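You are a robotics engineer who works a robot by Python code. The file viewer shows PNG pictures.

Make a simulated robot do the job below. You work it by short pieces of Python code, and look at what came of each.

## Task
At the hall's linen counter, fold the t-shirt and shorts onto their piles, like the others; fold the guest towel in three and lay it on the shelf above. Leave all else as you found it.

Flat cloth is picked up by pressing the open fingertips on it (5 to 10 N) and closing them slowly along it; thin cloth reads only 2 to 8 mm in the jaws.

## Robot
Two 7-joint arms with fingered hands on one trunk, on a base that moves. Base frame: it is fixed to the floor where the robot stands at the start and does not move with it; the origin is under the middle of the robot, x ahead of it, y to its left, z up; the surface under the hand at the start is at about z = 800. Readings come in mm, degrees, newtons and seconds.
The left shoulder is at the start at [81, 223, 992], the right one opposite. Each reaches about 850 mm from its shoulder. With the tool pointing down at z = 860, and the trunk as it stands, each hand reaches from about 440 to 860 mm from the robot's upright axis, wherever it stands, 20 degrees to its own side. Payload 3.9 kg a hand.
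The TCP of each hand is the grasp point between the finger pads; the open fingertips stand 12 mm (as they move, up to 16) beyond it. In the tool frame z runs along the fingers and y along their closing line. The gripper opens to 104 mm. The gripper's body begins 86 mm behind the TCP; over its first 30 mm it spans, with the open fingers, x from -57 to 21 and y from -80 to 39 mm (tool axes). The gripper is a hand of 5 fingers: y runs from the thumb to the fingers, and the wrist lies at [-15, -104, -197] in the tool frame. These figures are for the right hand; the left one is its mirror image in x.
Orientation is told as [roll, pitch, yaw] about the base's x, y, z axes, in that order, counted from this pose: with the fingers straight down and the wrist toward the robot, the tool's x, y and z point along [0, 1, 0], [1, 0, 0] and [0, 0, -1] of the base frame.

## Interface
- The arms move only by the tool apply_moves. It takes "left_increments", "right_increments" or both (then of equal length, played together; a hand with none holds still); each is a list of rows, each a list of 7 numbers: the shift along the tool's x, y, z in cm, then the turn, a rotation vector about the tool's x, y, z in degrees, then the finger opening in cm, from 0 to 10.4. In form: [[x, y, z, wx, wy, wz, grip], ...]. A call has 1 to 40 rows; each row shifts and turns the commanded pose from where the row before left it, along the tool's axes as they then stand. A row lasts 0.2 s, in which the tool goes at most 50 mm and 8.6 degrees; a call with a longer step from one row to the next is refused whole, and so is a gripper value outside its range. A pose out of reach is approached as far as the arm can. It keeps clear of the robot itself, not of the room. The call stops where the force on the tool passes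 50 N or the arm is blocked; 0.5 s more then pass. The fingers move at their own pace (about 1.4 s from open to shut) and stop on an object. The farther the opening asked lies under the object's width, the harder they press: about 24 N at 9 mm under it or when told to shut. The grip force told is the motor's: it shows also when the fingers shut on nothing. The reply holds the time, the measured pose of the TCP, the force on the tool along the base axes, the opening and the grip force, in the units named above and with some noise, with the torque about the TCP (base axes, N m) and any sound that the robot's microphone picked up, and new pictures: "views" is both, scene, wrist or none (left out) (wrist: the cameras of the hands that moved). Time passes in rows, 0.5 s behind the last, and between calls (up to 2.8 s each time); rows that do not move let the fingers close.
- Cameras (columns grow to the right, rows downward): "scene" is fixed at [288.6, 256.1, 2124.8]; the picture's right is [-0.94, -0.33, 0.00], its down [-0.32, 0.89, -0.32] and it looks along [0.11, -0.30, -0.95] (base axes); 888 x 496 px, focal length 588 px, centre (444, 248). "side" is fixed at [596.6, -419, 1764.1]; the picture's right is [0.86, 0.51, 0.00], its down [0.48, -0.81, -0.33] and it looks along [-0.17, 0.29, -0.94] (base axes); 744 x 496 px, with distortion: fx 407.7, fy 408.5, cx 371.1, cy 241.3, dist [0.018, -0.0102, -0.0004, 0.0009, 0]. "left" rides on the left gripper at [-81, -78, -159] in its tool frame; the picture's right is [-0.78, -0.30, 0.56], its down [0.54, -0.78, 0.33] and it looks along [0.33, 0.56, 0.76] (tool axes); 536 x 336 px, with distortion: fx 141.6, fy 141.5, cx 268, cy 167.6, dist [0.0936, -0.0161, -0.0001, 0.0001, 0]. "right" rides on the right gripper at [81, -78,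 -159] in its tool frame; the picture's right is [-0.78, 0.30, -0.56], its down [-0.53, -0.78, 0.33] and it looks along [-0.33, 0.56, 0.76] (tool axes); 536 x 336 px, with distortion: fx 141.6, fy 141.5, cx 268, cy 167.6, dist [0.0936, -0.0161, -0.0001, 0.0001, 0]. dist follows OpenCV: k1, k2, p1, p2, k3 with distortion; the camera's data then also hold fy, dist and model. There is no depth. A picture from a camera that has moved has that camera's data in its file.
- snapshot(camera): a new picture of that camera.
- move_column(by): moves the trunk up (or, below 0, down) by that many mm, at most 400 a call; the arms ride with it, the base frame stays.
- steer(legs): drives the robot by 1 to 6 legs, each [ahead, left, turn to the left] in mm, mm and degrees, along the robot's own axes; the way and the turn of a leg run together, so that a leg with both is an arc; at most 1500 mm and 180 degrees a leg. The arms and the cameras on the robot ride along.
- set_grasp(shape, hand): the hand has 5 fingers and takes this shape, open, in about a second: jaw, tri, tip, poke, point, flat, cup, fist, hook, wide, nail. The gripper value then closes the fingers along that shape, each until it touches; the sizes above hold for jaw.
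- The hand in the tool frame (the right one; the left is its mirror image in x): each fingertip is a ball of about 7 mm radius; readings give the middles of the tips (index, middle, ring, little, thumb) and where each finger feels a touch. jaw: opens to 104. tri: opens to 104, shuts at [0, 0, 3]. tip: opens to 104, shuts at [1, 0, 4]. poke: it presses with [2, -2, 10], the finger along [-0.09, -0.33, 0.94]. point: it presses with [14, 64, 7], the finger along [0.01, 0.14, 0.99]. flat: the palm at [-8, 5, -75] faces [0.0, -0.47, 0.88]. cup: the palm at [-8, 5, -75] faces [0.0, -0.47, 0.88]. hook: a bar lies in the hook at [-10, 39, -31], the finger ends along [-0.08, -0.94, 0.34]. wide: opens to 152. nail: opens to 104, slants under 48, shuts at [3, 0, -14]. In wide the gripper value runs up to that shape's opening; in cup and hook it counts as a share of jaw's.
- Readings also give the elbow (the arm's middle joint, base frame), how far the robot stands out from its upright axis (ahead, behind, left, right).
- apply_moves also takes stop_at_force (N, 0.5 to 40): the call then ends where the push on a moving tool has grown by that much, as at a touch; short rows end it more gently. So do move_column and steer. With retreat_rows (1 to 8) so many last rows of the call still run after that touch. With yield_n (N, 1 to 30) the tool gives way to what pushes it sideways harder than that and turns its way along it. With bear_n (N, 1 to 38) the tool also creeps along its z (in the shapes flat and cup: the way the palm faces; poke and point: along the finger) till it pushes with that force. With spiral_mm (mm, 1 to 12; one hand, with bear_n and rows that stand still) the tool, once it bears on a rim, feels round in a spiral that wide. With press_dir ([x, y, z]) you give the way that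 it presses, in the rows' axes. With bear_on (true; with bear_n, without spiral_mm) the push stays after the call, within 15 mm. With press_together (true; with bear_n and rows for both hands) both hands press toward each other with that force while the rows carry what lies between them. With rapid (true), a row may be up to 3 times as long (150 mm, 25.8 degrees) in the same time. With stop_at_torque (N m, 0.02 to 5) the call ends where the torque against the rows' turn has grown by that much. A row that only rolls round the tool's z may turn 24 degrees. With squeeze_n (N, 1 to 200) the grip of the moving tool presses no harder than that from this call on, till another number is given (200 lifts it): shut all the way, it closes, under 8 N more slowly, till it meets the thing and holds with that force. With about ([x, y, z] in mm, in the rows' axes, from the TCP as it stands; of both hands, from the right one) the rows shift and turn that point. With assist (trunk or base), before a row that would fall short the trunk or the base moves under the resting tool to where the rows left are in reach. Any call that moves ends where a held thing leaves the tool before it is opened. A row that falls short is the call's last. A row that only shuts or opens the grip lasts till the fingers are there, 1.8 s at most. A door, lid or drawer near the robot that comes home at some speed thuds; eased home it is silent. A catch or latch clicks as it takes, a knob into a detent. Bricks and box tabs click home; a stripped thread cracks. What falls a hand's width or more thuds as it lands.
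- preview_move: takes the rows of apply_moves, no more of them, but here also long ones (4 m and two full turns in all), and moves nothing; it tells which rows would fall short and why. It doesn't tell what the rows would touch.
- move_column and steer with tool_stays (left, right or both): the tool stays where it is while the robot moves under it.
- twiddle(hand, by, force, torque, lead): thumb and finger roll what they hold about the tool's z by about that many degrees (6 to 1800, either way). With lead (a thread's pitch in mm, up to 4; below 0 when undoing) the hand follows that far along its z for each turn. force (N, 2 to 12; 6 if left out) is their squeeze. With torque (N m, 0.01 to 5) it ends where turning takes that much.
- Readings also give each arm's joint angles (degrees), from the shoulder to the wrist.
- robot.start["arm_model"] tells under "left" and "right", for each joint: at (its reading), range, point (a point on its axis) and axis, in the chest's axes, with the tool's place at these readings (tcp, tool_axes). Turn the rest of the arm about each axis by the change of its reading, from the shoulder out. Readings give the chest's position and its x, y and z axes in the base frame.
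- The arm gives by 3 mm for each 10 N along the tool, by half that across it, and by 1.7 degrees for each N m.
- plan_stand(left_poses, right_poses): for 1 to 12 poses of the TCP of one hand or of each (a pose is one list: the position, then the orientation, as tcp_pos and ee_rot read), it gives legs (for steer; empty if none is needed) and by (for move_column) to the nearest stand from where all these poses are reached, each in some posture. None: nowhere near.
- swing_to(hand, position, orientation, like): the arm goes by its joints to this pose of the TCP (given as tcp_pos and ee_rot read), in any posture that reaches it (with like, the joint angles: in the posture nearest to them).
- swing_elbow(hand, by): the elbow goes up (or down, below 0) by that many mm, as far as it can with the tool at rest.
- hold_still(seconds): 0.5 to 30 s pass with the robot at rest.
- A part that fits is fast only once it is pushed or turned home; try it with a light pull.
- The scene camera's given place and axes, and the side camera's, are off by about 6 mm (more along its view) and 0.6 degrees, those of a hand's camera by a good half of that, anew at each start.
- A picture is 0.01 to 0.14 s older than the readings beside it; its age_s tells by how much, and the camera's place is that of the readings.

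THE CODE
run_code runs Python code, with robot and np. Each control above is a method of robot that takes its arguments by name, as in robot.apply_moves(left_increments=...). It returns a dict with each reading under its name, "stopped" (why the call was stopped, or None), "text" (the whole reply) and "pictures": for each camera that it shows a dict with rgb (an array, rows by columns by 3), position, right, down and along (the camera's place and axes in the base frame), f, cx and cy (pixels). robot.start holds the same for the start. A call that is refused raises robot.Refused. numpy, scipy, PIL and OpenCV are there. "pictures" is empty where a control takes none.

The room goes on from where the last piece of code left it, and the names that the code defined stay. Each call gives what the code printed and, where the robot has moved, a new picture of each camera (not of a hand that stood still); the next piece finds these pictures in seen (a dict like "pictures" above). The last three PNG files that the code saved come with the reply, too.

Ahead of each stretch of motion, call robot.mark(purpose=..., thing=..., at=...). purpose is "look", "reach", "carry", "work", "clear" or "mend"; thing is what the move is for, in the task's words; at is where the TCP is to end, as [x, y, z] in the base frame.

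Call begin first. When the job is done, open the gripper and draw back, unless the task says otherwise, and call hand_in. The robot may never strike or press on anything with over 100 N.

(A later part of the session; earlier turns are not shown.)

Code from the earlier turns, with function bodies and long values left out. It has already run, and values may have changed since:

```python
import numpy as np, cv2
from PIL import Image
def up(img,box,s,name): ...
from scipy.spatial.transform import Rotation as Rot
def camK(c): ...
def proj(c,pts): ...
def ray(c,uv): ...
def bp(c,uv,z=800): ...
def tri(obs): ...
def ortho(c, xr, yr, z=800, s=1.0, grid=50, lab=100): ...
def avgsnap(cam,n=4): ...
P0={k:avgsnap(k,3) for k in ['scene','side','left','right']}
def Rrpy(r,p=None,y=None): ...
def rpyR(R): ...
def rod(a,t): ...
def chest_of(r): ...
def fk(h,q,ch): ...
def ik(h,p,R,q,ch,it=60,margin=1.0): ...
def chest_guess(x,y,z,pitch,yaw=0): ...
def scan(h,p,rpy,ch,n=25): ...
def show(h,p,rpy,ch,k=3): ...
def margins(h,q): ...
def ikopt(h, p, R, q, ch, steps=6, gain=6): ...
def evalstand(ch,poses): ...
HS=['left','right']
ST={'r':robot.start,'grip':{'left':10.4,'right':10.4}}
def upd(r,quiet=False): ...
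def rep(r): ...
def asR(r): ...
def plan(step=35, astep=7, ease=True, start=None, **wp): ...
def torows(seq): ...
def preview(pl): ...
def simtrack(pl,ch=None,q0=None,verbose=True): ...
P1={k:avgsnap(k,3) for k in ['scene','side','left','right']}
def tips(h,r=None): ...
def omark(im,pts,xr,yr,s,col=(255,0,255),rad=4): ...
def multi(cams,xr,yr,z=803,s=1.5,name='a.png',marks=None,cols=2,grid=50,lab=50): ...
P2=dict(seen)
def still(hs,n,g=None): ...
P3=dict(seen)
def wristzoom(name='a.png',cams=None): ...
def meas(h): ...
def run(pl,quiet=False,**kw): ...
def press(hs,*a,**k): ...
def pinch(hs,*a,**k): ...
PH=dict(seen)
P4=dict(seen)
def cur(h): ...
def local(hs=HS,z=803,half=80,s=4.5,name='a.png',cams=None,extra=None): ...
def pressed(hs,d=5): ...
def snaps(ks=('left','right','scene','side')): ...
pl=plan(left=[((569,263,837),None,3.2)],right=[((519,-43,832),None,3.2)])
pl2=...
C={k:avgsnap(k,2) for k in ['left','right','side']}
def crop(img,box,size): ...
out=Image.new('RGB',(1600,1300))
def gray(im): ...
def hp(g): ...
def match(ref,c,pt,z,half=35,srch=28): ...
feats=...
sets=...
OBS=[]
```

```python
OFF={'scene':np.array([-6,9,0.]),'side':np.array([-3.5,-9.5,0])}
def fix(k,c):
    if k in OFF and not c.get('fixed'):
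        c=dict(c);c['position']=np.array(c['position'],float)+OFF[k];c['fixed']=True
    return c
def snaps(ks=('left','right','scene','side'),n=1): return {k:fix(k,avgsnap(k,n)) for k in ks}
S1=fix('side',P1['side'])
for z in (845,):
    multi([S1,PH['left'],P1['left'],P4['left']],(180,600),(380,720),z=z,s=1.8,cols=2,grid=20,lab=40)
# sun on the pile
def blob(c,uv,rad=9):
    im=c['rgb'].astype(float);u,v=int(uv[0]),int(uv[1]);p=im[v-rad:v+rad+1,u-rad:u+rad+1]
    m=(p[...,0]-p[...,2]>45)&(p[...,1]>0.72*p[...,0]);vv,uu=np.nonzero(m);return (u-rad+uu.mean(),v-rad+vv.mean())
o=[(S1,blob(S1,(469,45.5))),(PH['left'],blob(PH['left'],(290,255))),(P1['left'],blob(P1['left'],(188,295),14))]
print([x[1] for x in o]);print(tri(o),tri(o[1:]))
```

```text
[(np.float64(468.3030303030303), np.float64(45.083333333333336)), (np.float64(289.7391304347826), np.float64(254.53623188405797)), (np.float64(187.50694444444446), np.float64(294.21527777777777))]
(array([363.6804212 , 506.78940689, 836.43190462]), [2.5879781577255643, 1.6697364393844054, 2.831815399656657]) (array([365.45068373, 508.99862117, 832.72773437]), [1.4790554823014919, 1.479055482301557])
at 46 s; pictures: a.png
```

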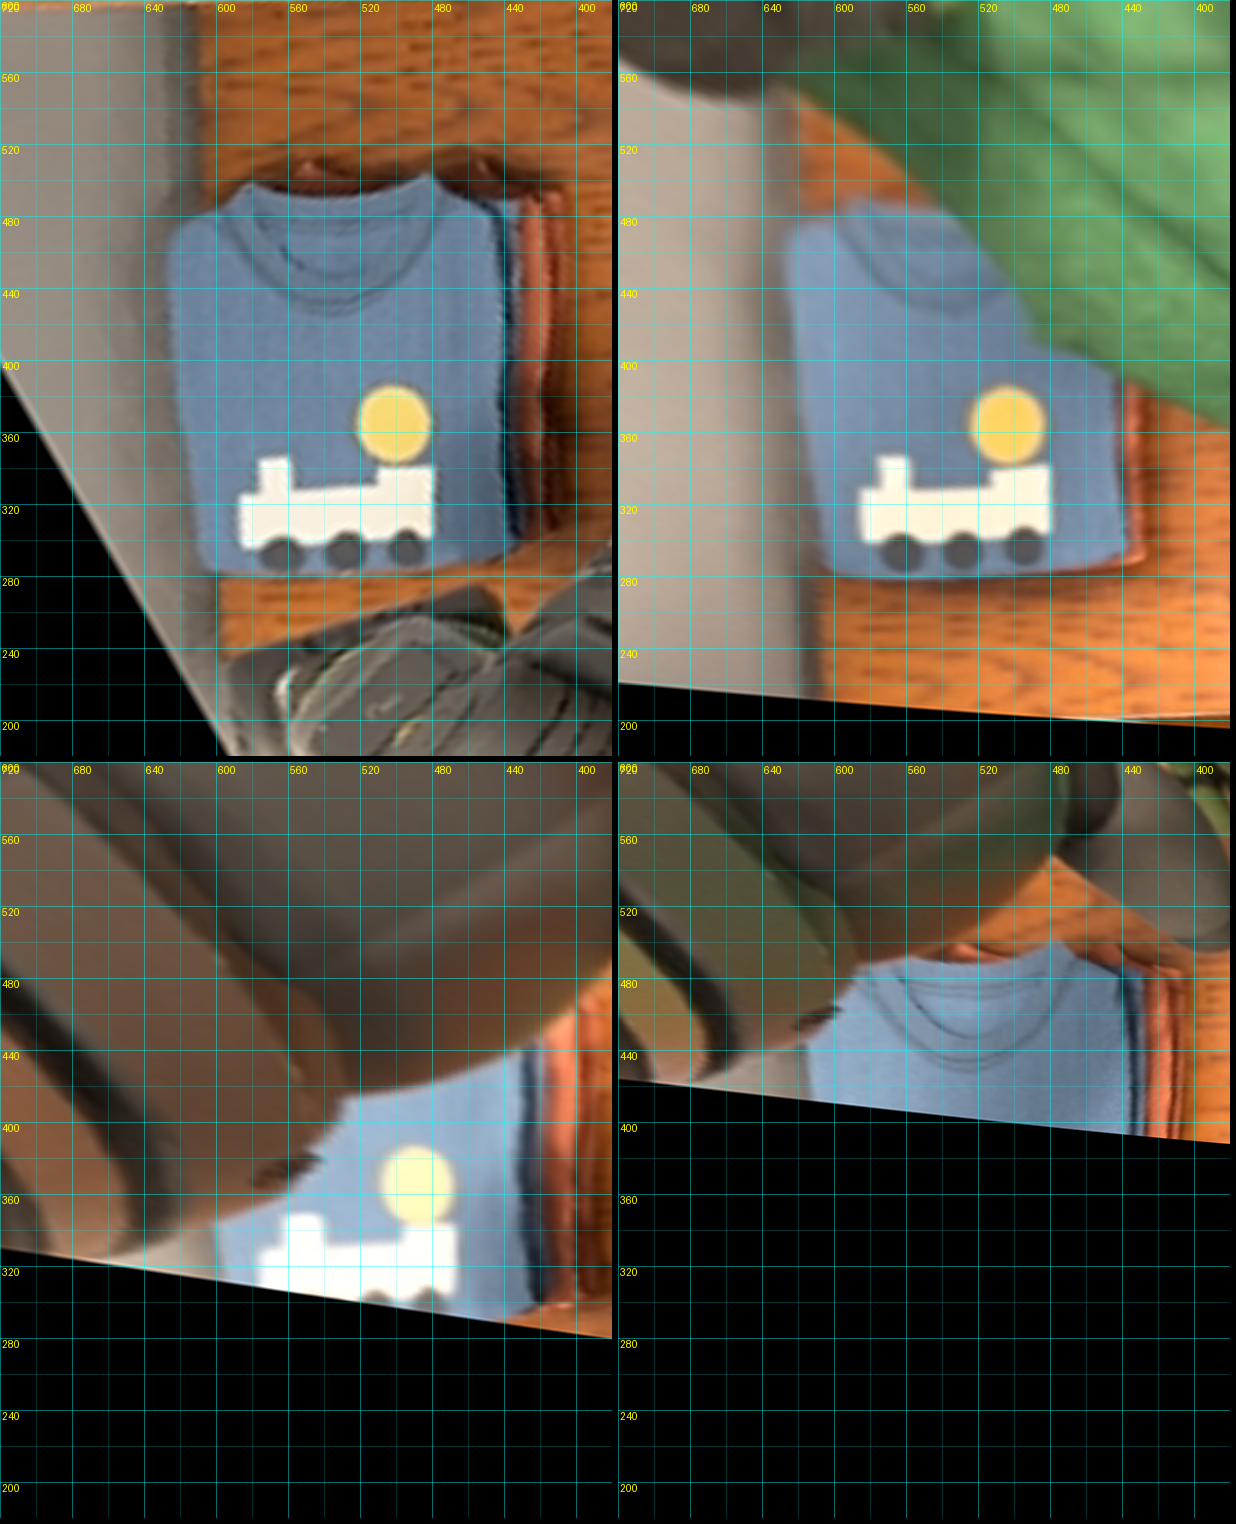

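```python
TH=np.radians(2.1)
def room_d(p):
    # distances of points to left wall, right wall, back wall, shelf, counter
    p=np.atleast_2d(p);u=p[:,0]*np.cos(TH)+p[:,1]*np.sin(TH);v=-p[:,0]*np.sin(TH)+p[:,1]*np.cos(TH);z=p[:,2]
    def box(u0,u1,v0,v1,z0,z1):
        d=np.stack([np.maximum(u0-u,u-u1),np.maximum(v0-v,v-v1),np.maximum(z0-z,z-z1)],1)
        return np.linalg.norm(np.maximum(d,0),axis=1)+np.minimum(d.max(1),0)
    return dict(lw=648-v,rw=v+622,bw=843-u,shelf=np.minimum(box(603,845,-292,308,1138,1162),np.minimum(box(660,845,250,280,1098,1140),box(660,845,-265,-235,1098,1140))),top=box(222,845,-615,640,760,800))
def body(h,q,ch):
    p,R,pts,ax=fk(h,q,ch);m=1 if h=='right' else -1
    hand=[((5,36,-62),18),((-42,36,-62),18),((5,25,-25),13),((-42,25,-30),13),((0,-40,-45),18),((0,-5,-100),28),((-32,-5,-100),28),((-15,-45,-125),38),((-15,-75,-158),42),((81,-78,-159),24),((35,-78,-159),12)]
    S=[(p+R@(np.array(c)*[m,1,1]),r) for c,r in hand]
    S+=[(pts[5]+ax[5]*d,56) for d in(-15,15)]+[(pts[4]+(pts[5]-pts[4])*f,48) for f in (0,.3,.6)]+[(pts[3],76)]+[(pts[1]+(pts[3]-pts[1])*f,58) for f in (0,.35,.7)]
    return np.array([s[0] for s in S]),np.array([s[1] for s in S])
def chest_at(x,y,hd,ref=None):
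    ref=ref or ST['r'];x0,y0,h0=ref['robot x, y, heading'];c=chest_of(ref)
    Rz=Rot.from_euler('z',hd-h0,degrees=True).as_matrix()
    return (Rz@(c[0]-[x0,y0,0])+[x,y,0],Rz@c[1])
def check(pl,ch=None,q0=None,gain=3,verbose=True,chs=None):
    ch=ch or chest_of(ST['r']);Q={};B={};n=max(len(s) for s in pl.values())-1
    for h in HS:
        q=np.array((q0 or {}).get(h,ST['r'][h+'_joint angles']),float);B[h]=[];M=[];Er=[];El=[]
        for i in range(n):
            c=chs[i] if chs else ch
            if h in pl:
                p,R,g=pl[h][min(i+1,len(pl[h])-1)];q,e,pts=ikopt(h,p,R,q,c,steps=1,gain=gain);M.append((margins(h,q).min(),margins(h,q).argmin()+1));Er.append(e);El.append(pts[3])
            B[h].append(body(h,q,c))
        Q[h]=q
        if h in pl and verbose:
            D=[{k:(v-r).min() for k,v in room_d(P).items()} for P,r in B[h]]
            print(h,'err %.0f margin %.0f(j%d)'%(max(Er),*min(M)),{k:int(min(d[k] for d in D)) for k in D[0]},'elb',El[-1].round(),'q',q.round())
    dd=[(np.linalg.norm(a[0][:,None]-b[0][None],axis=2)-a[1][:,None]-b[1][None]).min() for a,b in zip(B['left'],B['right'])]
    if verbose: print('  arm-arm %.0f at row %d of %d'%(min(dd),np.argmin(dd),n))
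    return Q
def hold(n=6): return {h:[(*meas(h),ST['grip'][h])]*(n+1) for h in HS}
def end(pl): return {h:s[-1][:2] for h,s in pl.items()}
for base in [(-20,75,0),(-50,75,0)]:
    print('base',base)
    x0,y0,h0=ST['r']['robot x, y, heading']
    Q=check(hold(6),chs=[chest_at(x0+(base[0]-x0)*f,y0+(base[1]-y0)*f,base[2]*f) for f in np.linspace(1/6,1,6)])
    ch=chest_at(*base)
    pa=plan(left=[((615,100,868),(0,0,-45)),((625,-42,832),(0,4,-84))],right=[((520,-55,880),(0,0,45)),((490,-42,832),(0,-4,84))])
    Q=check(pa,ch,Q)
    pb=plan(start=end(pa),left=[((625,0,860),(0,-8,-84)),((624,140,915),(0,-25,-84)),((622,290,880),(0,-25,-84)),((620,340,835),(0,-25,-84))],right=[((490,0,860),(0,0,84)),((489,140,915),(0,8,84)),((487,290,880),(0,15,84)),((485,340,835),(0,20,84))])
    Q=check(pb,ch,Q)
```

```text
base (-20, 75, 0)
left err 0 margin 34(j6) {'lw': 76, 'rw': 761, 'bw': 177, 'shelf': 33, 'top': 95} elb [ 315.  507. 1030.] q [113.  43. -84.  96.  69. -81.  56.]
right err 0 margin 33(j6) {'lw': 607, 'rw': 203, 'bw': 232, 'shelf': 76, 'top': 95} elb [ 331. -331. 1056.] q [118.  37. -89. 103.  74. -82.  64.]
  arm-arm 108 at row 0 of 6
left err 0 margin 14(j2) {'lw': 79, 'rw': 498, 'bw': 145, 'shelf': 21, 'top': 42} elb [ 385.  224. 1001.] q [105.  -9. -77.  30. 103. -74. -47.]
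right err 0 margin 35(j6) {'lw': 610, 'rw': 144, 'bw': 232, 'shelf': 78, 'top': 45} elb [ 293. -384.  971.] q [ 98.  49. -76. 102. 110. -65. -35.]
  arm-arm 40 at row 12 of 15
left err 0 margin 17(j2) {'lw': 85, 'rw': 508, 'bw': 145, 'shelf': -5, 'top': 40} elb [317. 499. 928.] q [ 88.  41. -52.  47. 124. -90. -79.]
right err 35 margin 1(j2) {'lw': 283, 'rw': 157, 'bw': 268, 'shelf': 33, 'top': 38} elb [ 360.   -8. 1024.] q [110. -22. -86.  45.  96. -73. -13.]
  arm-arm 40 at row 13 of 15
base (-50, 75, 0)
left err 0 margin 35(j6) {'lw': 91, 'rw': 761, 'bw': 177, 'shelf': 34, 'top': 95} elb [ 297.  491. 1028.] q [112.  40. -84.  89.  69. -80.  52.]
right err 0 margin 35(j6) {'lw': 607, 'rw': 216, 'bw': 232, 'shelf': 77, 'top': 95} elb [ 309. -318. 1053.] q [117.  35. -89.  96.  74. -80.  60.]
  arm-arm 108 at row 0 of 6
left err 13 margin 1(j4) {'lw': 94, 'rw': 498, 'bw': 150, 'shelf': 22, 'top': 38} elb [ 333.  161. 1016.] q [106. -14. -74.  18. 101. -75. -54.]
right err 0 margin 36(j6) {'lw': 610, 'rw': 159, 'bw': 232, 'shelf': 78, 'top': 45} elb [ 278. -368.  968.] q [ 97.  45. -75.  94. 111. -67. -39.]
  arm-arm 34 at row 13 of 15
left err 28 margin 1(j4) {'lw': 87, 'rw': 493, 'bw': 111, 'shelf': -26, 'top': 40} elb [345. 405. 987.] q [ 101.   22.  -48.    3.  111. -103.  -97.]
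right err 41 margin 1(j2) {'lw': 285, 'rw': 173, 'bw': 269, 'shelf': 34, 'top': 37} elb [ 330.   -8. 1025.] q [ 117.  -22. -100.   43.  114.  -65.  -19.]
  arm-arm 26 at row 14 of 15
at 46 s; pictures: none, as the robot has not moved
```

```python
for base in [(-15,90,0),(-15,110,0)]:
    print('base',base)
    Q=check(hold(6),chs=[chest_at(x0+(base[0]-x0)*f,y0+(base[1]-y0)*f,base[2]*f) for f in np.linspace(1/6,1,6)],verbose=False)
    ch=chest_at(*base)
    pa=plan(left=[((612,100,866),(0,0,-45)),((622,-42,832),(0,2,-78))],right=[((515,-55,880),(0,0,45)),((490,-42,832),(0,-4,84))])
    Q=check(pa,ch,Q)
    pb=plan(start=end(pa),left=[((622,0,855),(0,-8,-78)),((621,140,890),(0,-22,-78)),((619,290,868),(0,-22,-78)),((617,340,835),(0,-20,-78))],right=[((490,0,855),(0,0,84)),((489,140,890),(0,3,84)),((487,290,868),(0,3,84)),((485,340,835),(0,3,84))])
    Q=check(pb,ch,Q)
```

```text
base (-15, 90, 0)
left err 0 margin 17(j2) {'lw': 71, 'rw': 500, 'bw': 153, 'shelf': 24, 'top': 43} elb [394. 259. 995.] q [104.  -6. -78.  41. 100. -68. -34.]
right err 0 margin 33(j4) {'lw': 610, 'rw': 148, 'bw': 232, 'shelf': 79, 'top': 45} elb [ 288. -379.  971.] q [ 98.  52. -76. 103. 111. -66. -37.]
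  arm-arm 38 at row 12 of 15
left err 0 margin 21(j2) {'lw': 47, 'rw': 512, 'bw': 152, 'shelf': 21, 'top': 45} elb [301. 536. 925.] q [ 86.  46. -54.  62. 120. -80. -67.]
right err 0 margin 9(j2) {'lw': 268, 'rw': 163, 'bw': 273, 'shelf': 48, 'top': 45} elb [ 383.  -38. 1013.] q [108. -14. -86.  59.  98. -61. -12.]
  arm-arm 38 at row 6 of 14
base (-15, 110, 0)
left err 0 margin 13(j2) {'lw': 64, 'rw': 500, 'bw': 153, 'shelf': 24, 'top': 43} elb [389. 254. 998.] q [105. -10. -78.  35. 100. -68. -36.]
right err 0 margin 33(j4) {'lw': 610, 'rw': 159, 'bw': 232, 'shelf': 79, 'top': 45} elb [ 277. -368.  971.] q [ 97.  54. -75. 102. 113. -67. -39.]
  arm-arm 38 at row 12 of 15
left err 0 margin 17(j2) {'lw': 31, 'rw': 512, 'bw': 152, 'shelf': 21, 'top': 45} elb [304. 552. 923.] q [ 85.  45. -54.  64. 119. -77. -65.]
right err 0 margin 13(j2) {'lw': 268, 'rw': 174, 'bw': 273, 'shelf': 48, 'top': 45} elb [ 389.  -40. 1012.] q [108. -10. -86.  65.  97. -61. -11.]
  arm-arm 38 at row 6 of 14
at 46 s; pictures: none, as the robot has not moved
```

```python
robot.mark(purpose='reach',thing='t-shirt hem corners',at=[622,-42,815])
r=upd(robot.steer(legs=[[124,39,0]],tool_stays='both'))
pa=plan(left=[((612,100,866),(0,0,-45),4.2),((622,-42,838),(0,2,-80),4.2)],right=[((515,-50,880),(0,0,45),4.2),((492,-42,838),(0,-4,84),4.2)])
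check(pa)
if not r['stopped'] and 'every row' in preview(pa): r=run(pa)
local(z=806)
```

```text
t 50.0 stopped: None
  left [600.5, 267.0, 886.4] [-0.2, 3.2, 2.9] F [0.4, -0.4, 0.2] op 31.7 gf 0.1 elb [ 327.  514. 1026.] q [111.  41. -82.  97.  68. -84.  59.]
  right [556.1, -42.3, 884.8] [0.1, 5.2, 3.0] F [0.3, 0.9, -0.2] op 34.6 gf 0.0 elb [ 329. -326. 1043.] q [116.  40. -87. 105.  73. -83.  62.]
   trunk travel left (down, up) : [-125.0, 267.0]
   robot x, y, heading : [-12.7, 95.7, -0.2]
   stands out : [673.0, 440.0, 494.0, 485.0]
   chest position : [32.3, 93.4, 1003.3]
left err 0 margin 15(j2) {'lw': 71, 'rw': 500, 'bw': 153, 'shelf': 24, 'top': 49} elb [392. 253. 999.] q [105.  -8. -77.  37. 101. -70. -38.]
right err 0 margin 33(j4) {'lw': 610, 'rw': 153, 'bw': 229, 'shelf': 76, 'top': 51} elb [ 287. -375.  972.] q [ 98.  52. -75. 102. 112. -67. -37.]
  arm-arm 36 at row 12 of 15
preview 15 rows: every row is in reach
t 54.1 stopped: None
  left [621.5, -40.8, 836.7] [0.0, 2.1, -80.0] F [-0.3, 0.0, -0.5] op 40.8 gf 0.0 elb [ 393.  258. 1002.] q [105.  -7. -79.  39. 102. -69. -37.]
  right [490.5, -42.5, 839.1] [-0.1, -3.9, 84.1] F [0.5, -0.1, 1.1] op 43.0 gf 0.0 elb [ 287. -375.  973.] q [ 98.  52. -75. 103. 112. -67. -37.]
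   left joints allow a turn about the tool's z of : [10.0, -100.0]
   right joints allow a turn about the tool's z of : [190.0, -100.0]
   trunk travel left (down, up) : [-125.0, 267.0]
   robot x, y, heading : [-12.8, 95.7, -0.2]
   stands out : [699.0, 439.0, 283.0, 543.0]
   chest position : [32.4, 94.4, 1003.3]
at 54 s; pictures: scene, right, left, side, a.png
```

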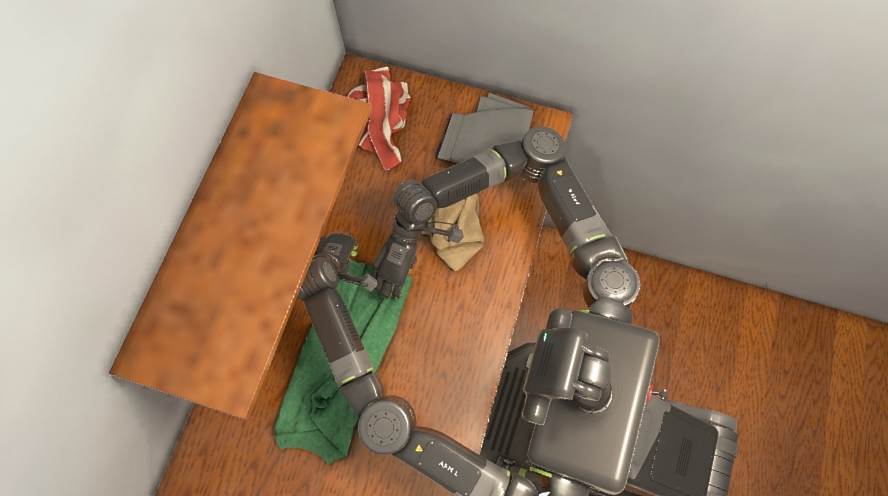

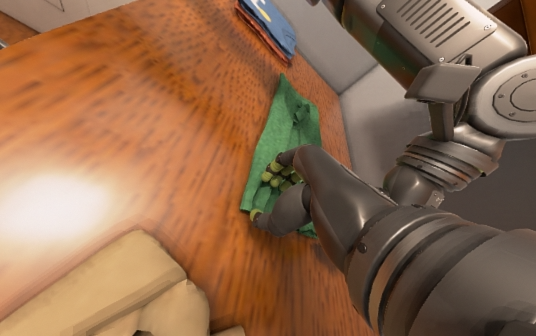

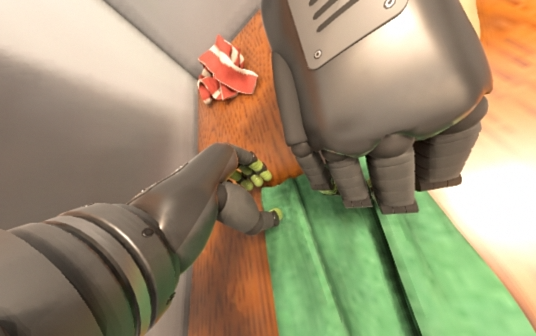

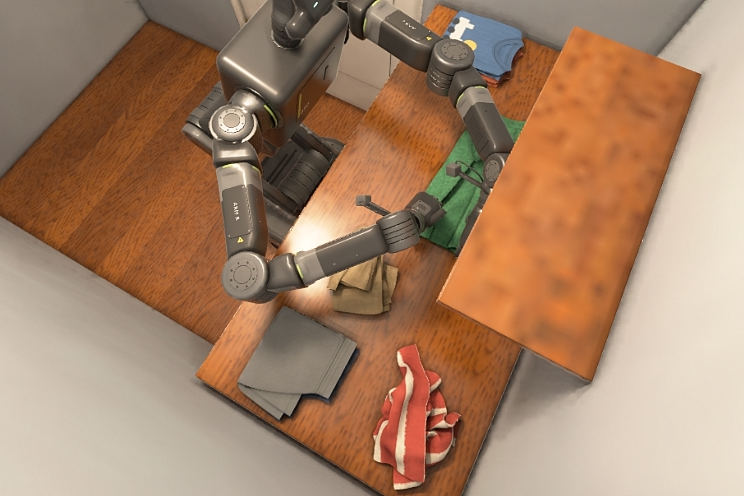

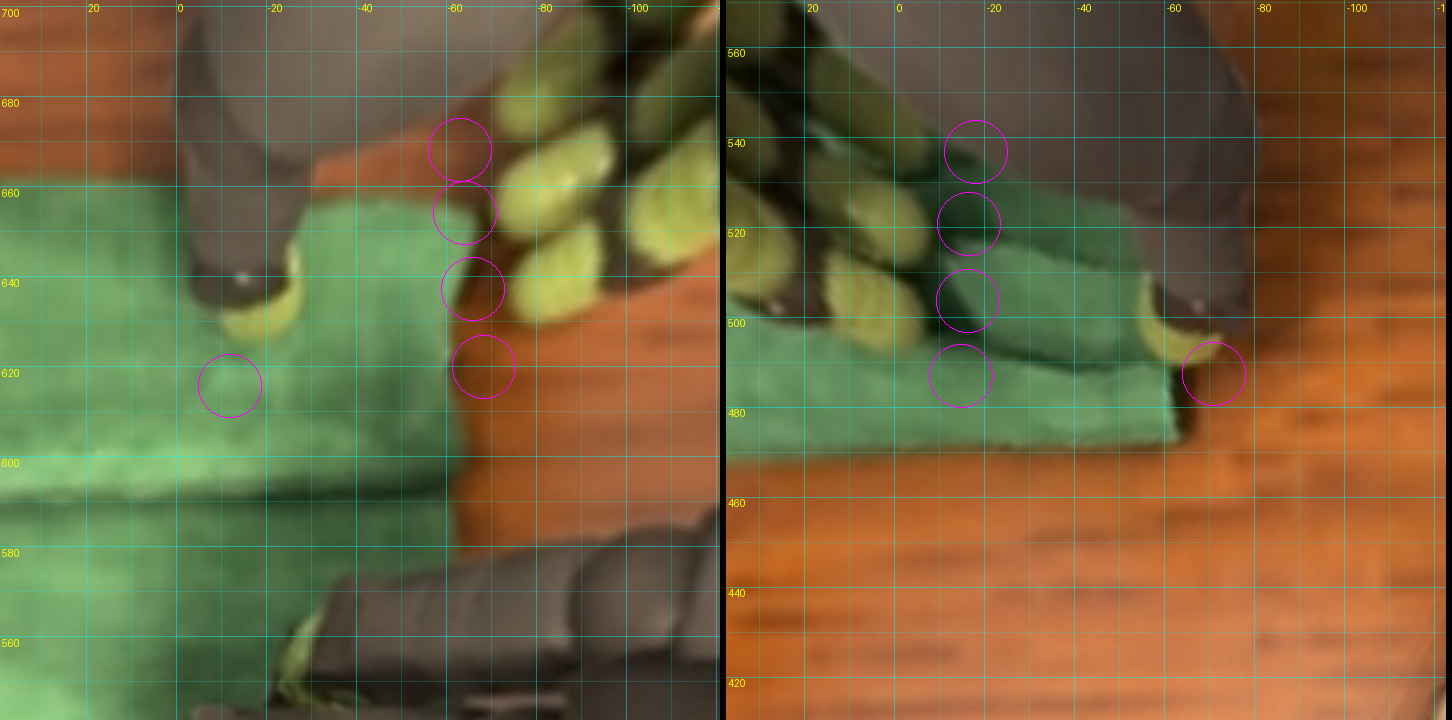

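```python
pl=plan(left=[((625,-45,822),(0,3,-81))],right=[((492,-43,822),(0,-4,84))],step=12)
r=run(pl,quiet=True)
robot.mark(purpose='work',thing='t-shirt',at=[625,-45,815])
r=pinch(HS,7,0.5,pre=5,post=2)
wristzoom(cams=snaps(HS))
```

```text
t 59.9 stopped: None
  left [623.7, -43.3, 812.6] [0.4, 2.9, -80.8] F [-0.3, 0.3, 7.8] op 8.0 gf 24.0 elb [393. 247. 993.] q [104.  -9. -82.  35. 105. -67. -41.]
  right [494.6, -40.1, 812.4] [-0.5, -4.3, 84.0] F [1.9, -0.7, 8.8] op 10.0 gf 24.5 elb [ 285. -371.  957.] q [ 95.  52. -76. 102. 110. -64. -39.]
   left_mean force : [-0.03, 0.18, 5.54]
   right_mean force : [0.53, 0.47, 5.74]
   left joints allow a turn about the tool's z of : [10.0, -90.0]
   right joints allow a turn about the tool's z of : [190.0, -100.0]
   trunk travel left (down, up) : [-125.0, 267.0]
   robot x, y, heading : [-12.7, 95.6, -0.2]
   stands out : [701.0, 440.0, 285.0, 542.0]
   chest position : [31.2, 93.9, 1003.8]
at 61 s; pictures: scene, right, left, side, a.png
```

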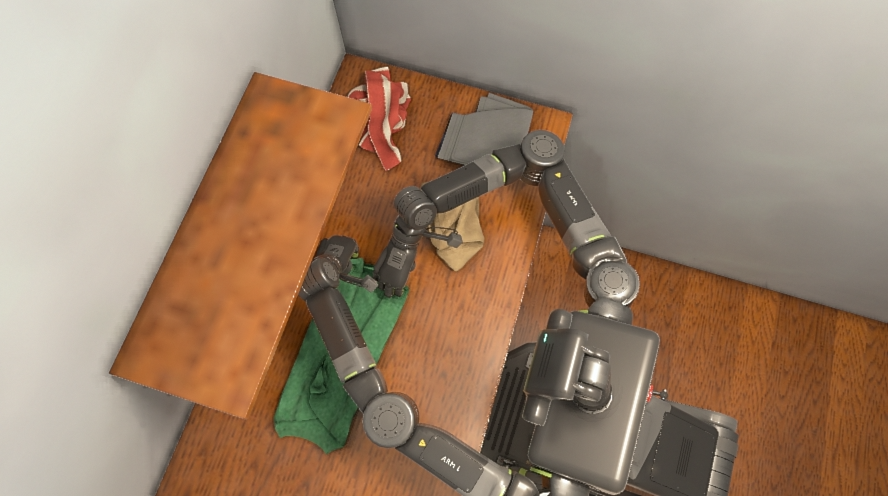

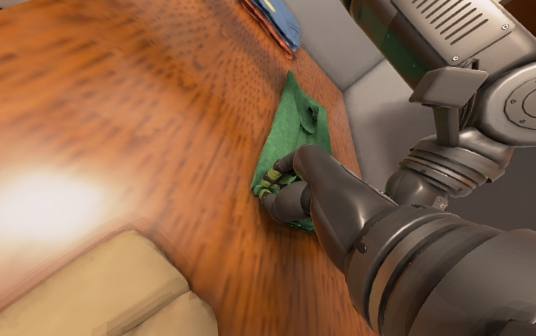

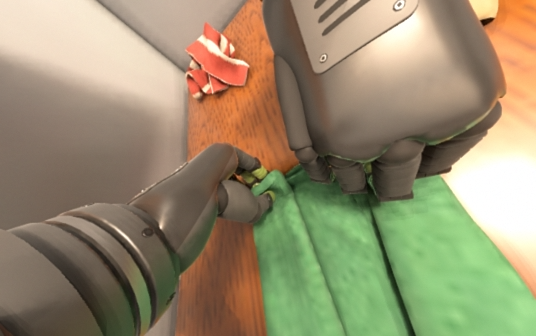

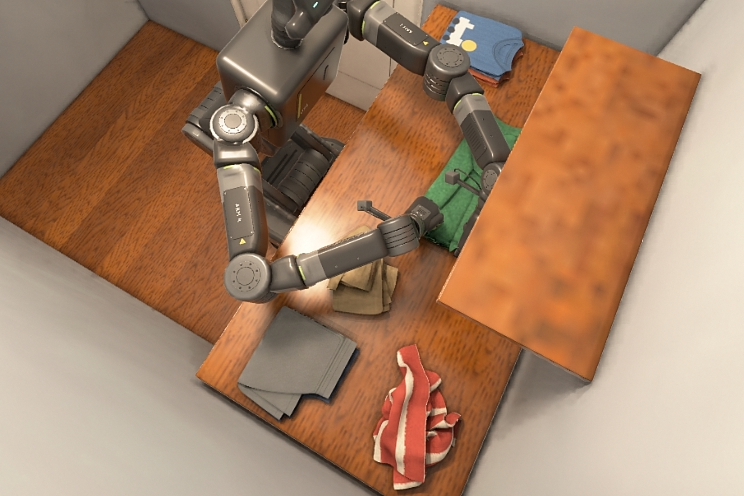

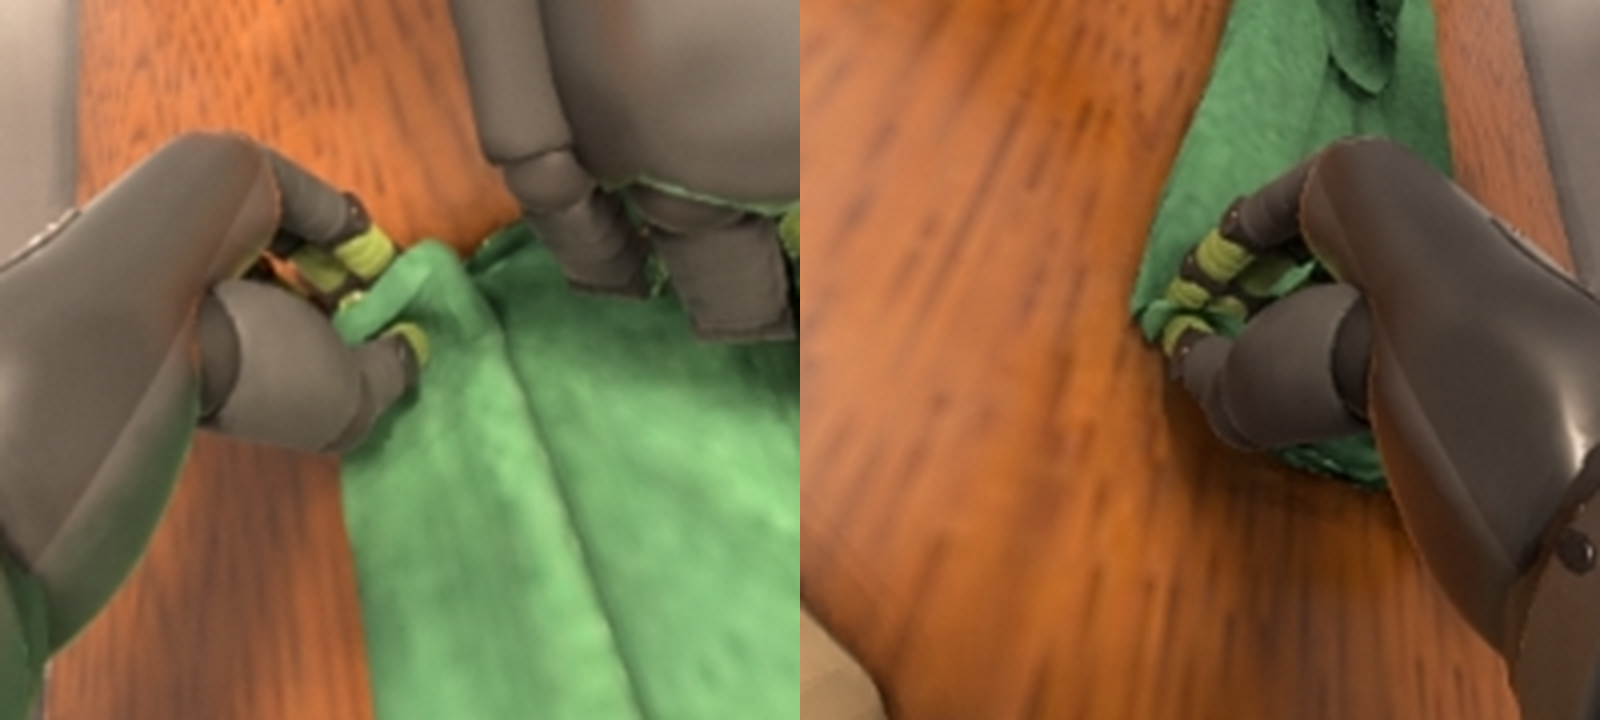

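```python
C6={k:fix(k,v) for k,v in seen.items()}
robot.mark(purpose='work',thing='t-shirt',at=[620,315,838])
pb=plan(start=pressed(HS),step=26,left=[((623,-25,843),(0,-2,-80)),((622,40,880),(0,-14,-79)),((621,140,897),(0,-22,-78)),((620,250,882),(0,-22,-78))],
   right=[((494,-22,843),(0,-3,84)),((492,42,880),(0,0,84)),((490,140,897),(0,3,84)),((488,250,882),(0,3,84))])
check(pb)
if 'every row' in preview(pb): r=run(pb)
C=snaps();multi([C6['scene'],C['scene'],C['left'],C['right']],(400,720),(-80,440),s=1.5,z=808)
```

```text
left err 0 margin 16(j2) {'lw': 67, 'rw': 502, 'bw': 153, 'shelf': 14, 'top': 27} elb [325. 517. 940.] q [ 90.  40. -57.  70. 119. -72. -55.]
right err 0 margin 26(j2) {'lw': 358, 'rw': 164, 'bw': 274, 'shelf': 44, 'top': 29} elb [ 395. -127. 1034.] q [111.   3. -82.  77. 101. -66. -10.]
  arm-arm 37 at row 9 of 15
preview 15 rows: every row is in reach
t 65.6 stopped: None
  left [623.5, 250.4, 882.5] [-0.3, -21.8, -78.2] F [0.1, 0.3, -0.5] op 3.0 gf 23.8 elb [328. 522. 948.] q [ 93.  41. -62.  69. 122. -70. -56.]
  right [486.8, 249.4, 879.2] [0.6, 3.3, 84.2] F [0.5, -0.3, 1.4] op 4.8 gf 24.0 elb [ 398. -130. 1031.] q [110.   3. -81.  78. 100. -67. -10.]
   left joints allow a turn about the tool's z of : [50.0, -220.0]
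   right joints allow a turn about the tool's z of : [100.0, -60.0]
   trunk travel left (down, up) : [-125.0, 267.0]
   robot x, y, heading : [-12.8, 95.7, -0.2]
   stands out : [694.0, 440.0, 500.0, 286.0]
   chest position : [32.4, 95.5, 1002.3]
at 66 s; pictures: scene, right, left, side, a.png
```

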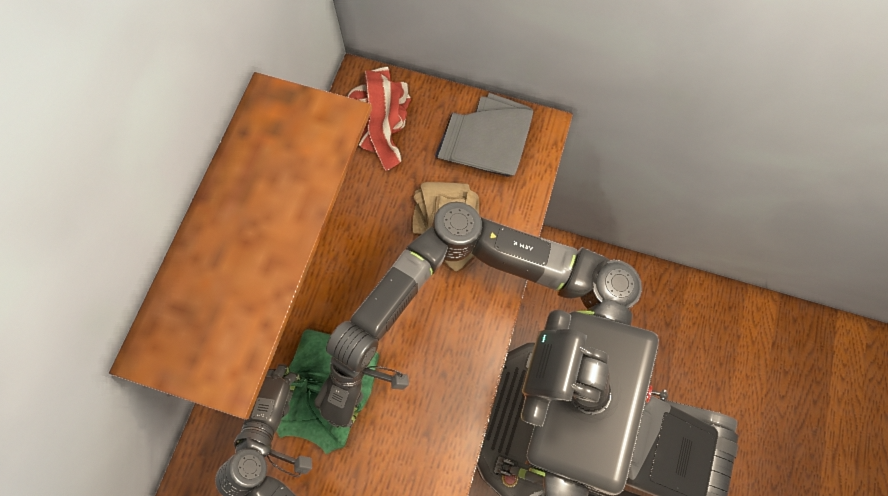

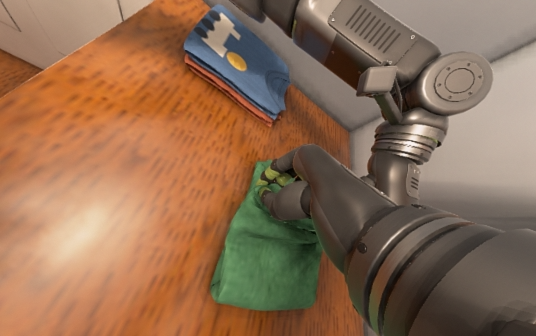

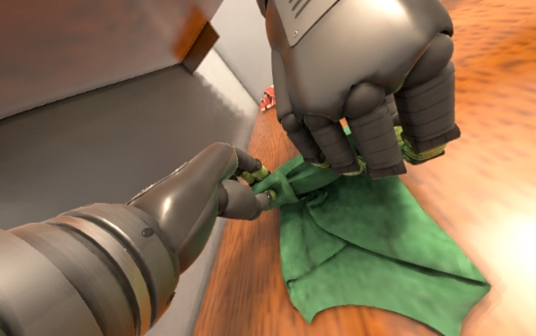

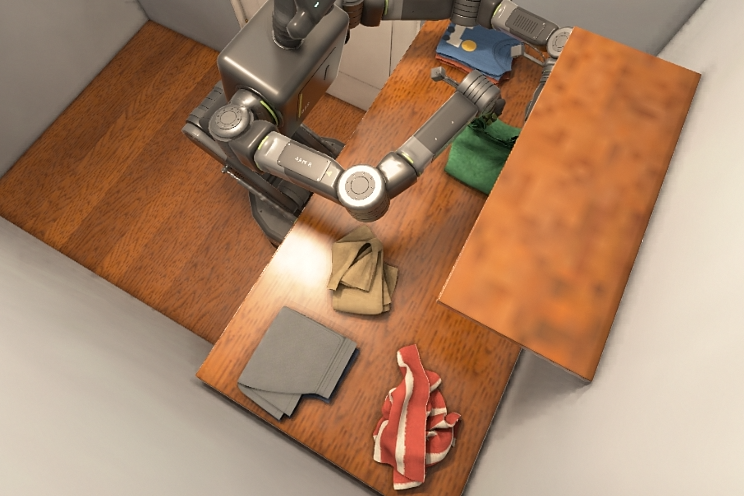

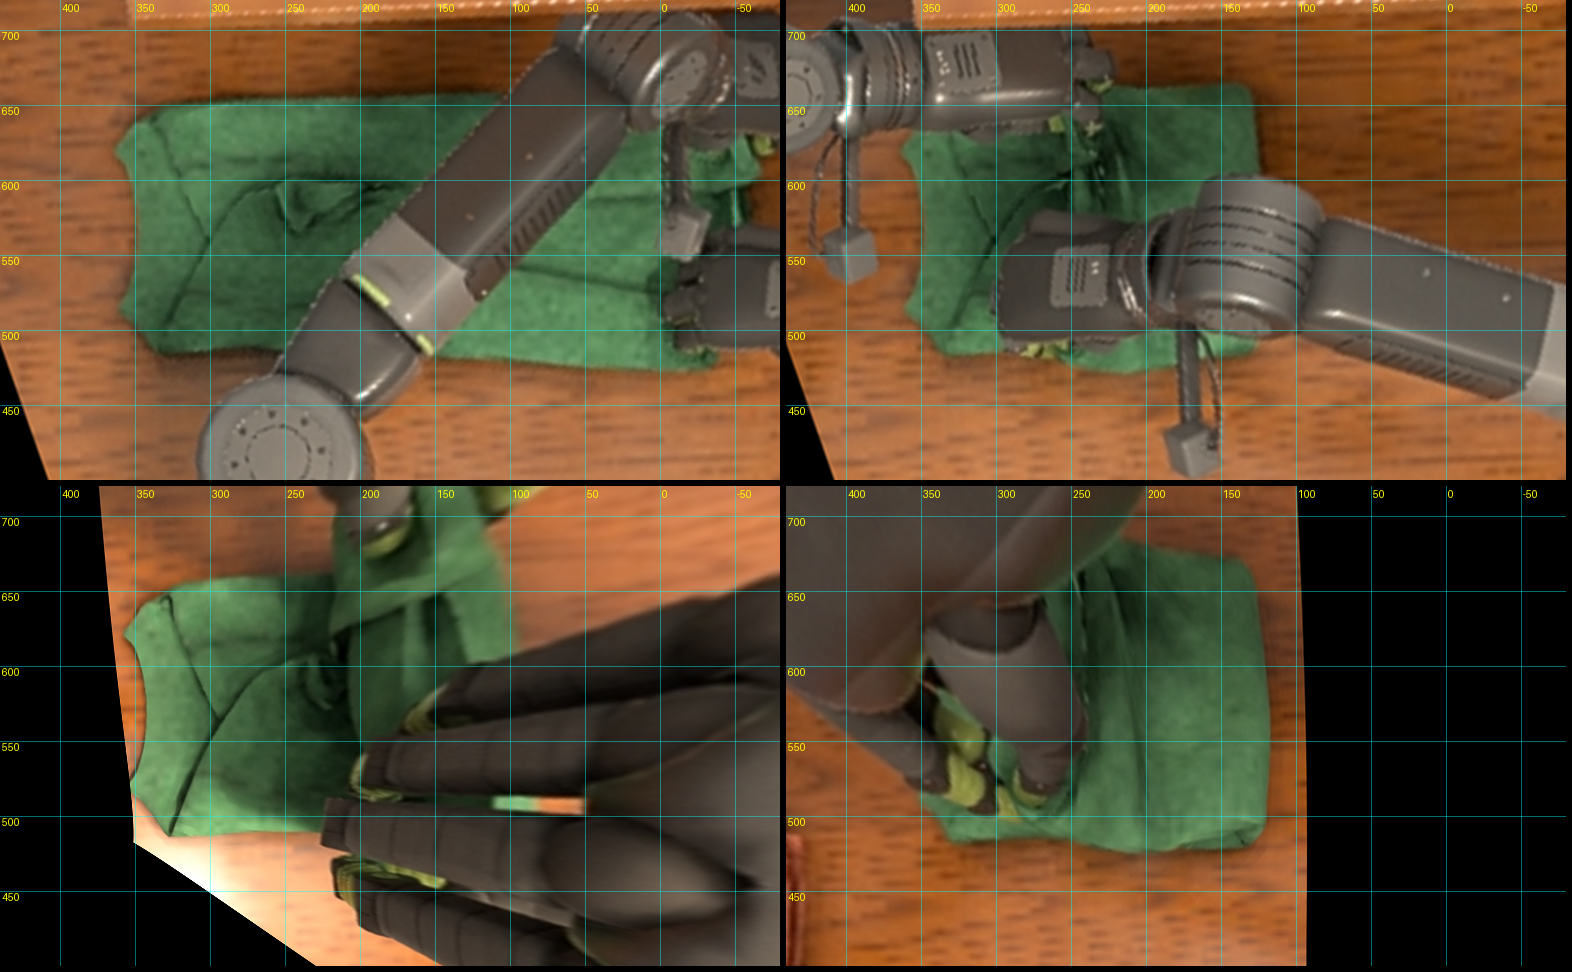

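```python
pb=plan(step=18,left=[((627,290,857),(0,-22,-79)),((628,306,838),(0,-22,-80))],right=[((495,290,856),(0,5,85)),((498,306,838),(0,8,86))])
check(pb)
if 'every row' in preview(pb): r=run(pb)
C=snaps();multi([C['scene'],C['side'],C['left'],C['right']],(420,720),(80,420),s=2,z=815)
```

```text
left err 0 margin 37(j6) {'lw': 59, 'rw': 824, 'bw': 143, 'shelf': 78, 'top': 46} elb [319. 523. 925.] q [ 87.  41. -56.  60. 121. -78. -67.]
right err 0 margin 12(j2) {'lw': 297, 'rw': 410, 'bw': 257, 'shelf': 49, 'top': 46} elb [ 388.  -48. 1019.] q [109. -11. -86.  60. 100. -67. -17.]
  arm-arm 39 at row 5 of 7
preview 7 rows: every row is in reach
t 67.3 stopped: None
  left [626.3, 303.9, 836.8] [-0.2, -22.2, -79.9] F [-0.7, -0.1, 0.1] op 3.0 gf 23.8 elb [317. 526. 932.] q [ 88.  43. -59.  62. 124. -76. -68.]
  right [498.1, 306.0, 837.8] [0.0, 8.1, 85.8] F [0.4, 0.4, 0.3] op 4.8 gf 24.5 elb [ 384.  -51. 1026.] q [111. -11. -88.  60. 103. -66. -17.]
   left joints allow a turn about the tool's z of : [40.0, -120.0]
   right joints allow a turn about the tool's z of : [60.0, -30.0]
   trunk travel left (down, up) : [-125.0, 267.0]
   robot x, y, heading : [-12.7, 95.7, -0.2]
   stands out : [697.0, 440.0, 509.0, 286.0]
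   chest position : [32.3, 96.0, 1002.3]
at 67 s; pictures: scene, right, left, side, a.png
```

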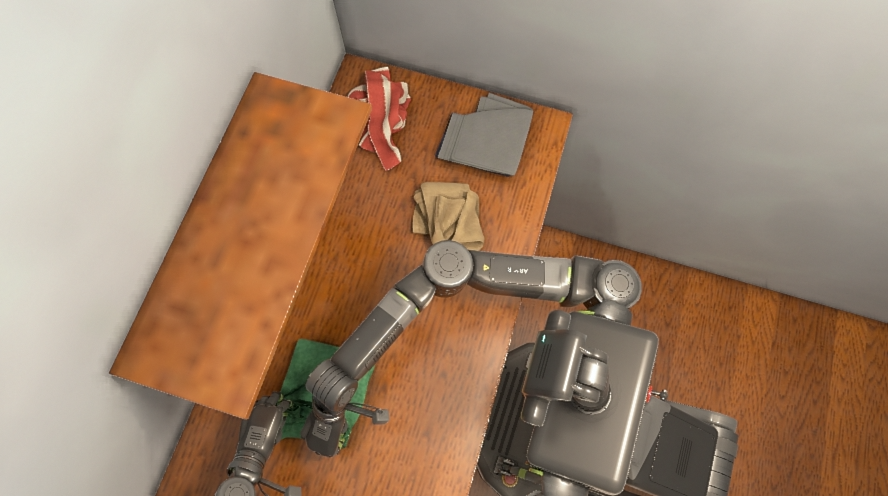

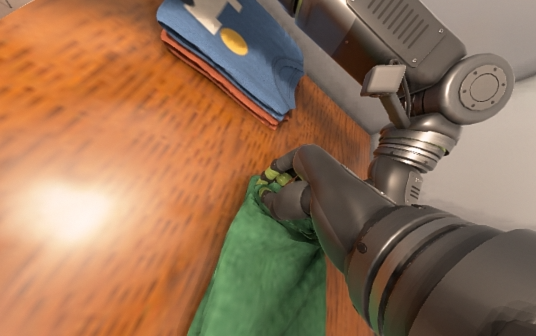

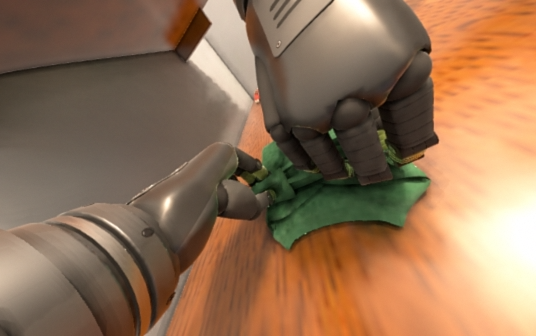

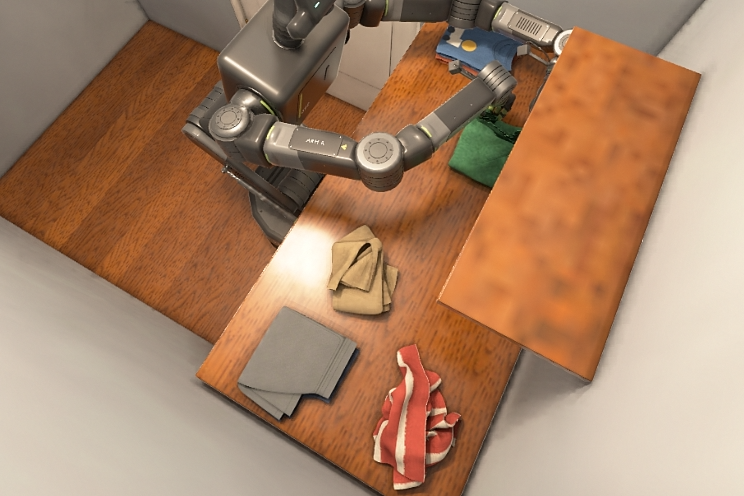

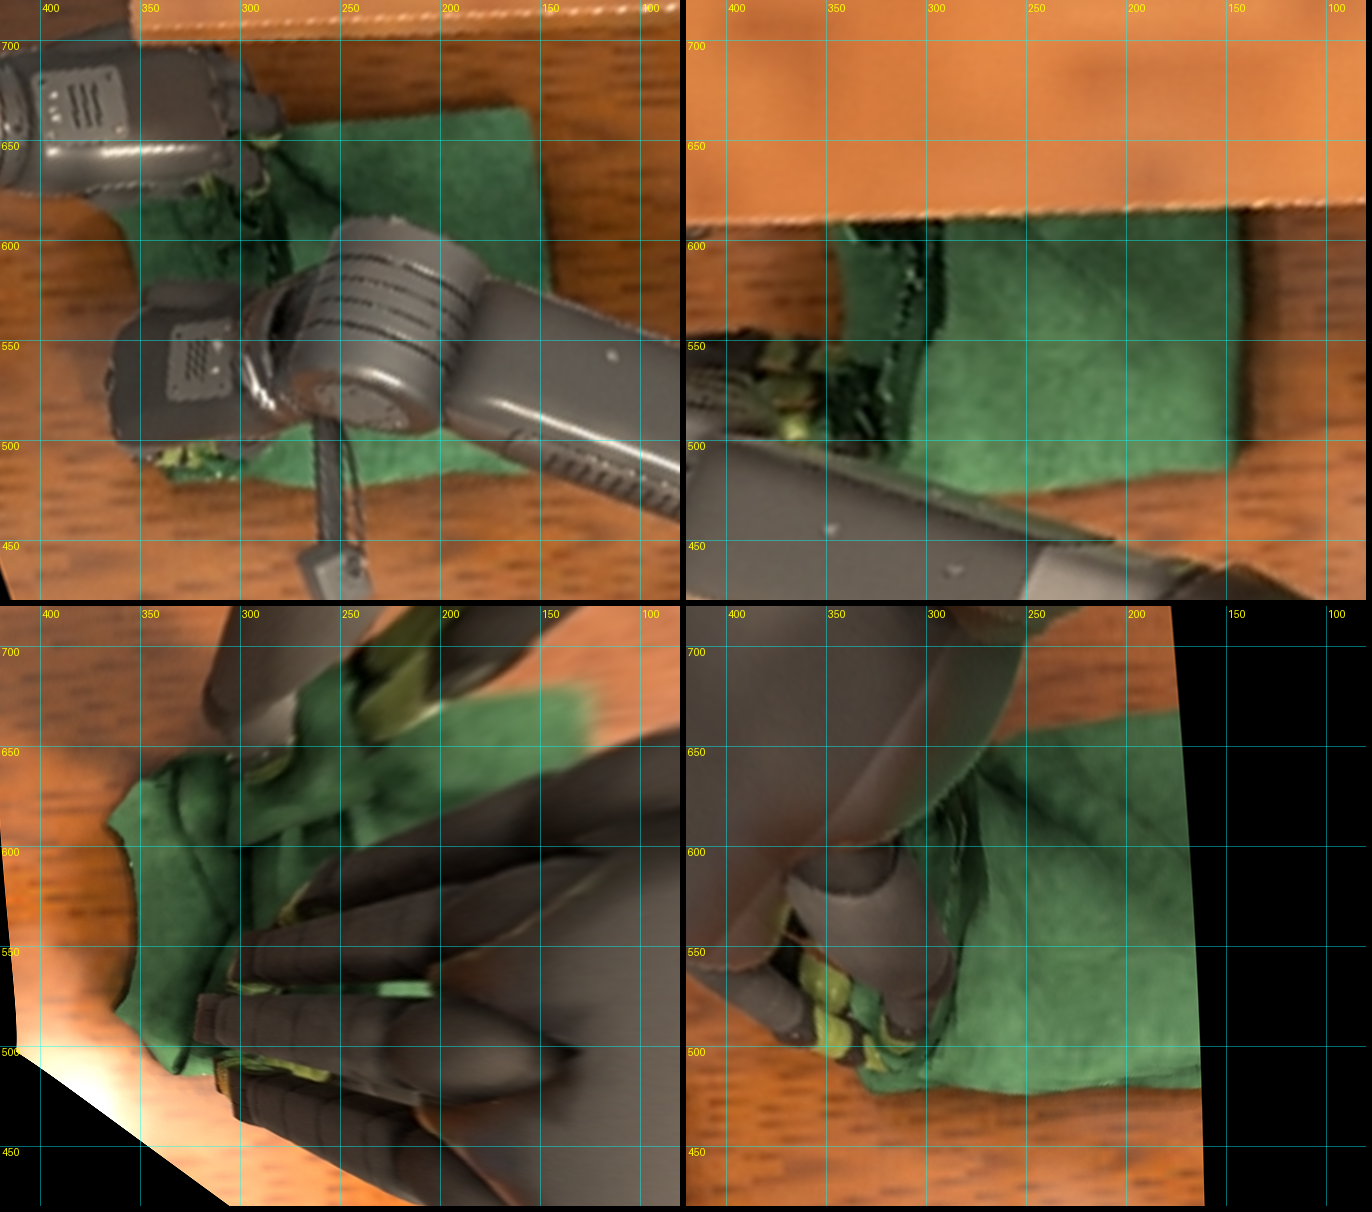

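```python
robot.mark(purpose='clear',thing='t-shirt',at=[620,310,880])
pl=plan(left=[((626,305,840),None,3.6)],right=[((498,307,839),None,3.6)])
for h in HS: pl[h]=pl[h]+[pl[h][-1]]*2
pl2=plan(start=end(pl),step=14,left=[((626,332,840),(0,-14,-80),3.6),((624,345,852),(0,-12,-80),3.6),((620,335,880),(0,-10,-80),3.6)],right=[((497,332,839),(0,2,86),3.6),((495,343,852),(0,0,86),3.6),((488,325,882),(0,0,78),3.6)])
for h in HS: pl[h]=pl[h]+[(a,b,3.6) for a,b,c in pl2[h][1:]]
check(pl)
if 'every row' in preview(pl): r=run(pl)
C=snaps();multi([C['scene'],C['side'],C['left'],C['right']],(420,720),(80,420),s=2,z=815)
```

```text
left err 0 margin 30(j6) {'lw': 55, 'rw': 875, 'bw': 142, 'shelf': 94, 'top': 48} elb [324. 527. 973.] q [ 99.  42. -64.  60. 116. -85. -61.]
right err 0 margin 11(j2) {'lw': 269, 'rw': 435, 'bw': 257, 'shelf': 59, 'top': 47} elb [ 389.  -67. 1042.] q [113.  -7. -85.  68.  98. -60.  -2.]
  arm-arm 38 at row 2 of 11
preview 11 rows: every row is in reach
t 69.9 stopped: None
  left [620.2, 336.0, 880.2] [0.3, -9.9, -79.8] F [-0.1, 1.0, -0.5] op 37.8 gf 0.0 elb [319. 524. 976.] q [ 99.  43. -64.  60. 117. -84. -61.]
  right [488.3, 325.8, 883.2] [0.1, 0.0, 78.0] F [0.4, 0.0, 0.0] op 36.4 gf 0.0 elb [ 386.  -71. 1047.] q [114.  -7. -87.  68. 100. -58.  -3.]
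   left joints allow a turn about the tool's z of : [40.0, -210.0]
   right joints allow a turn about the tool's z of : [60.0, -40.0]
   trunk travel left (down, up) : [-125.0, 267.0]
   robot x, y, heading : [-12.8, 95.7, -0.2]
   stands out : [694.0, 440.0, 508.0, 283.0]
   chest position : [32.6, 95.5, 1003.1]
at 70 s; pictures: scene, right, left, side, a.png
```

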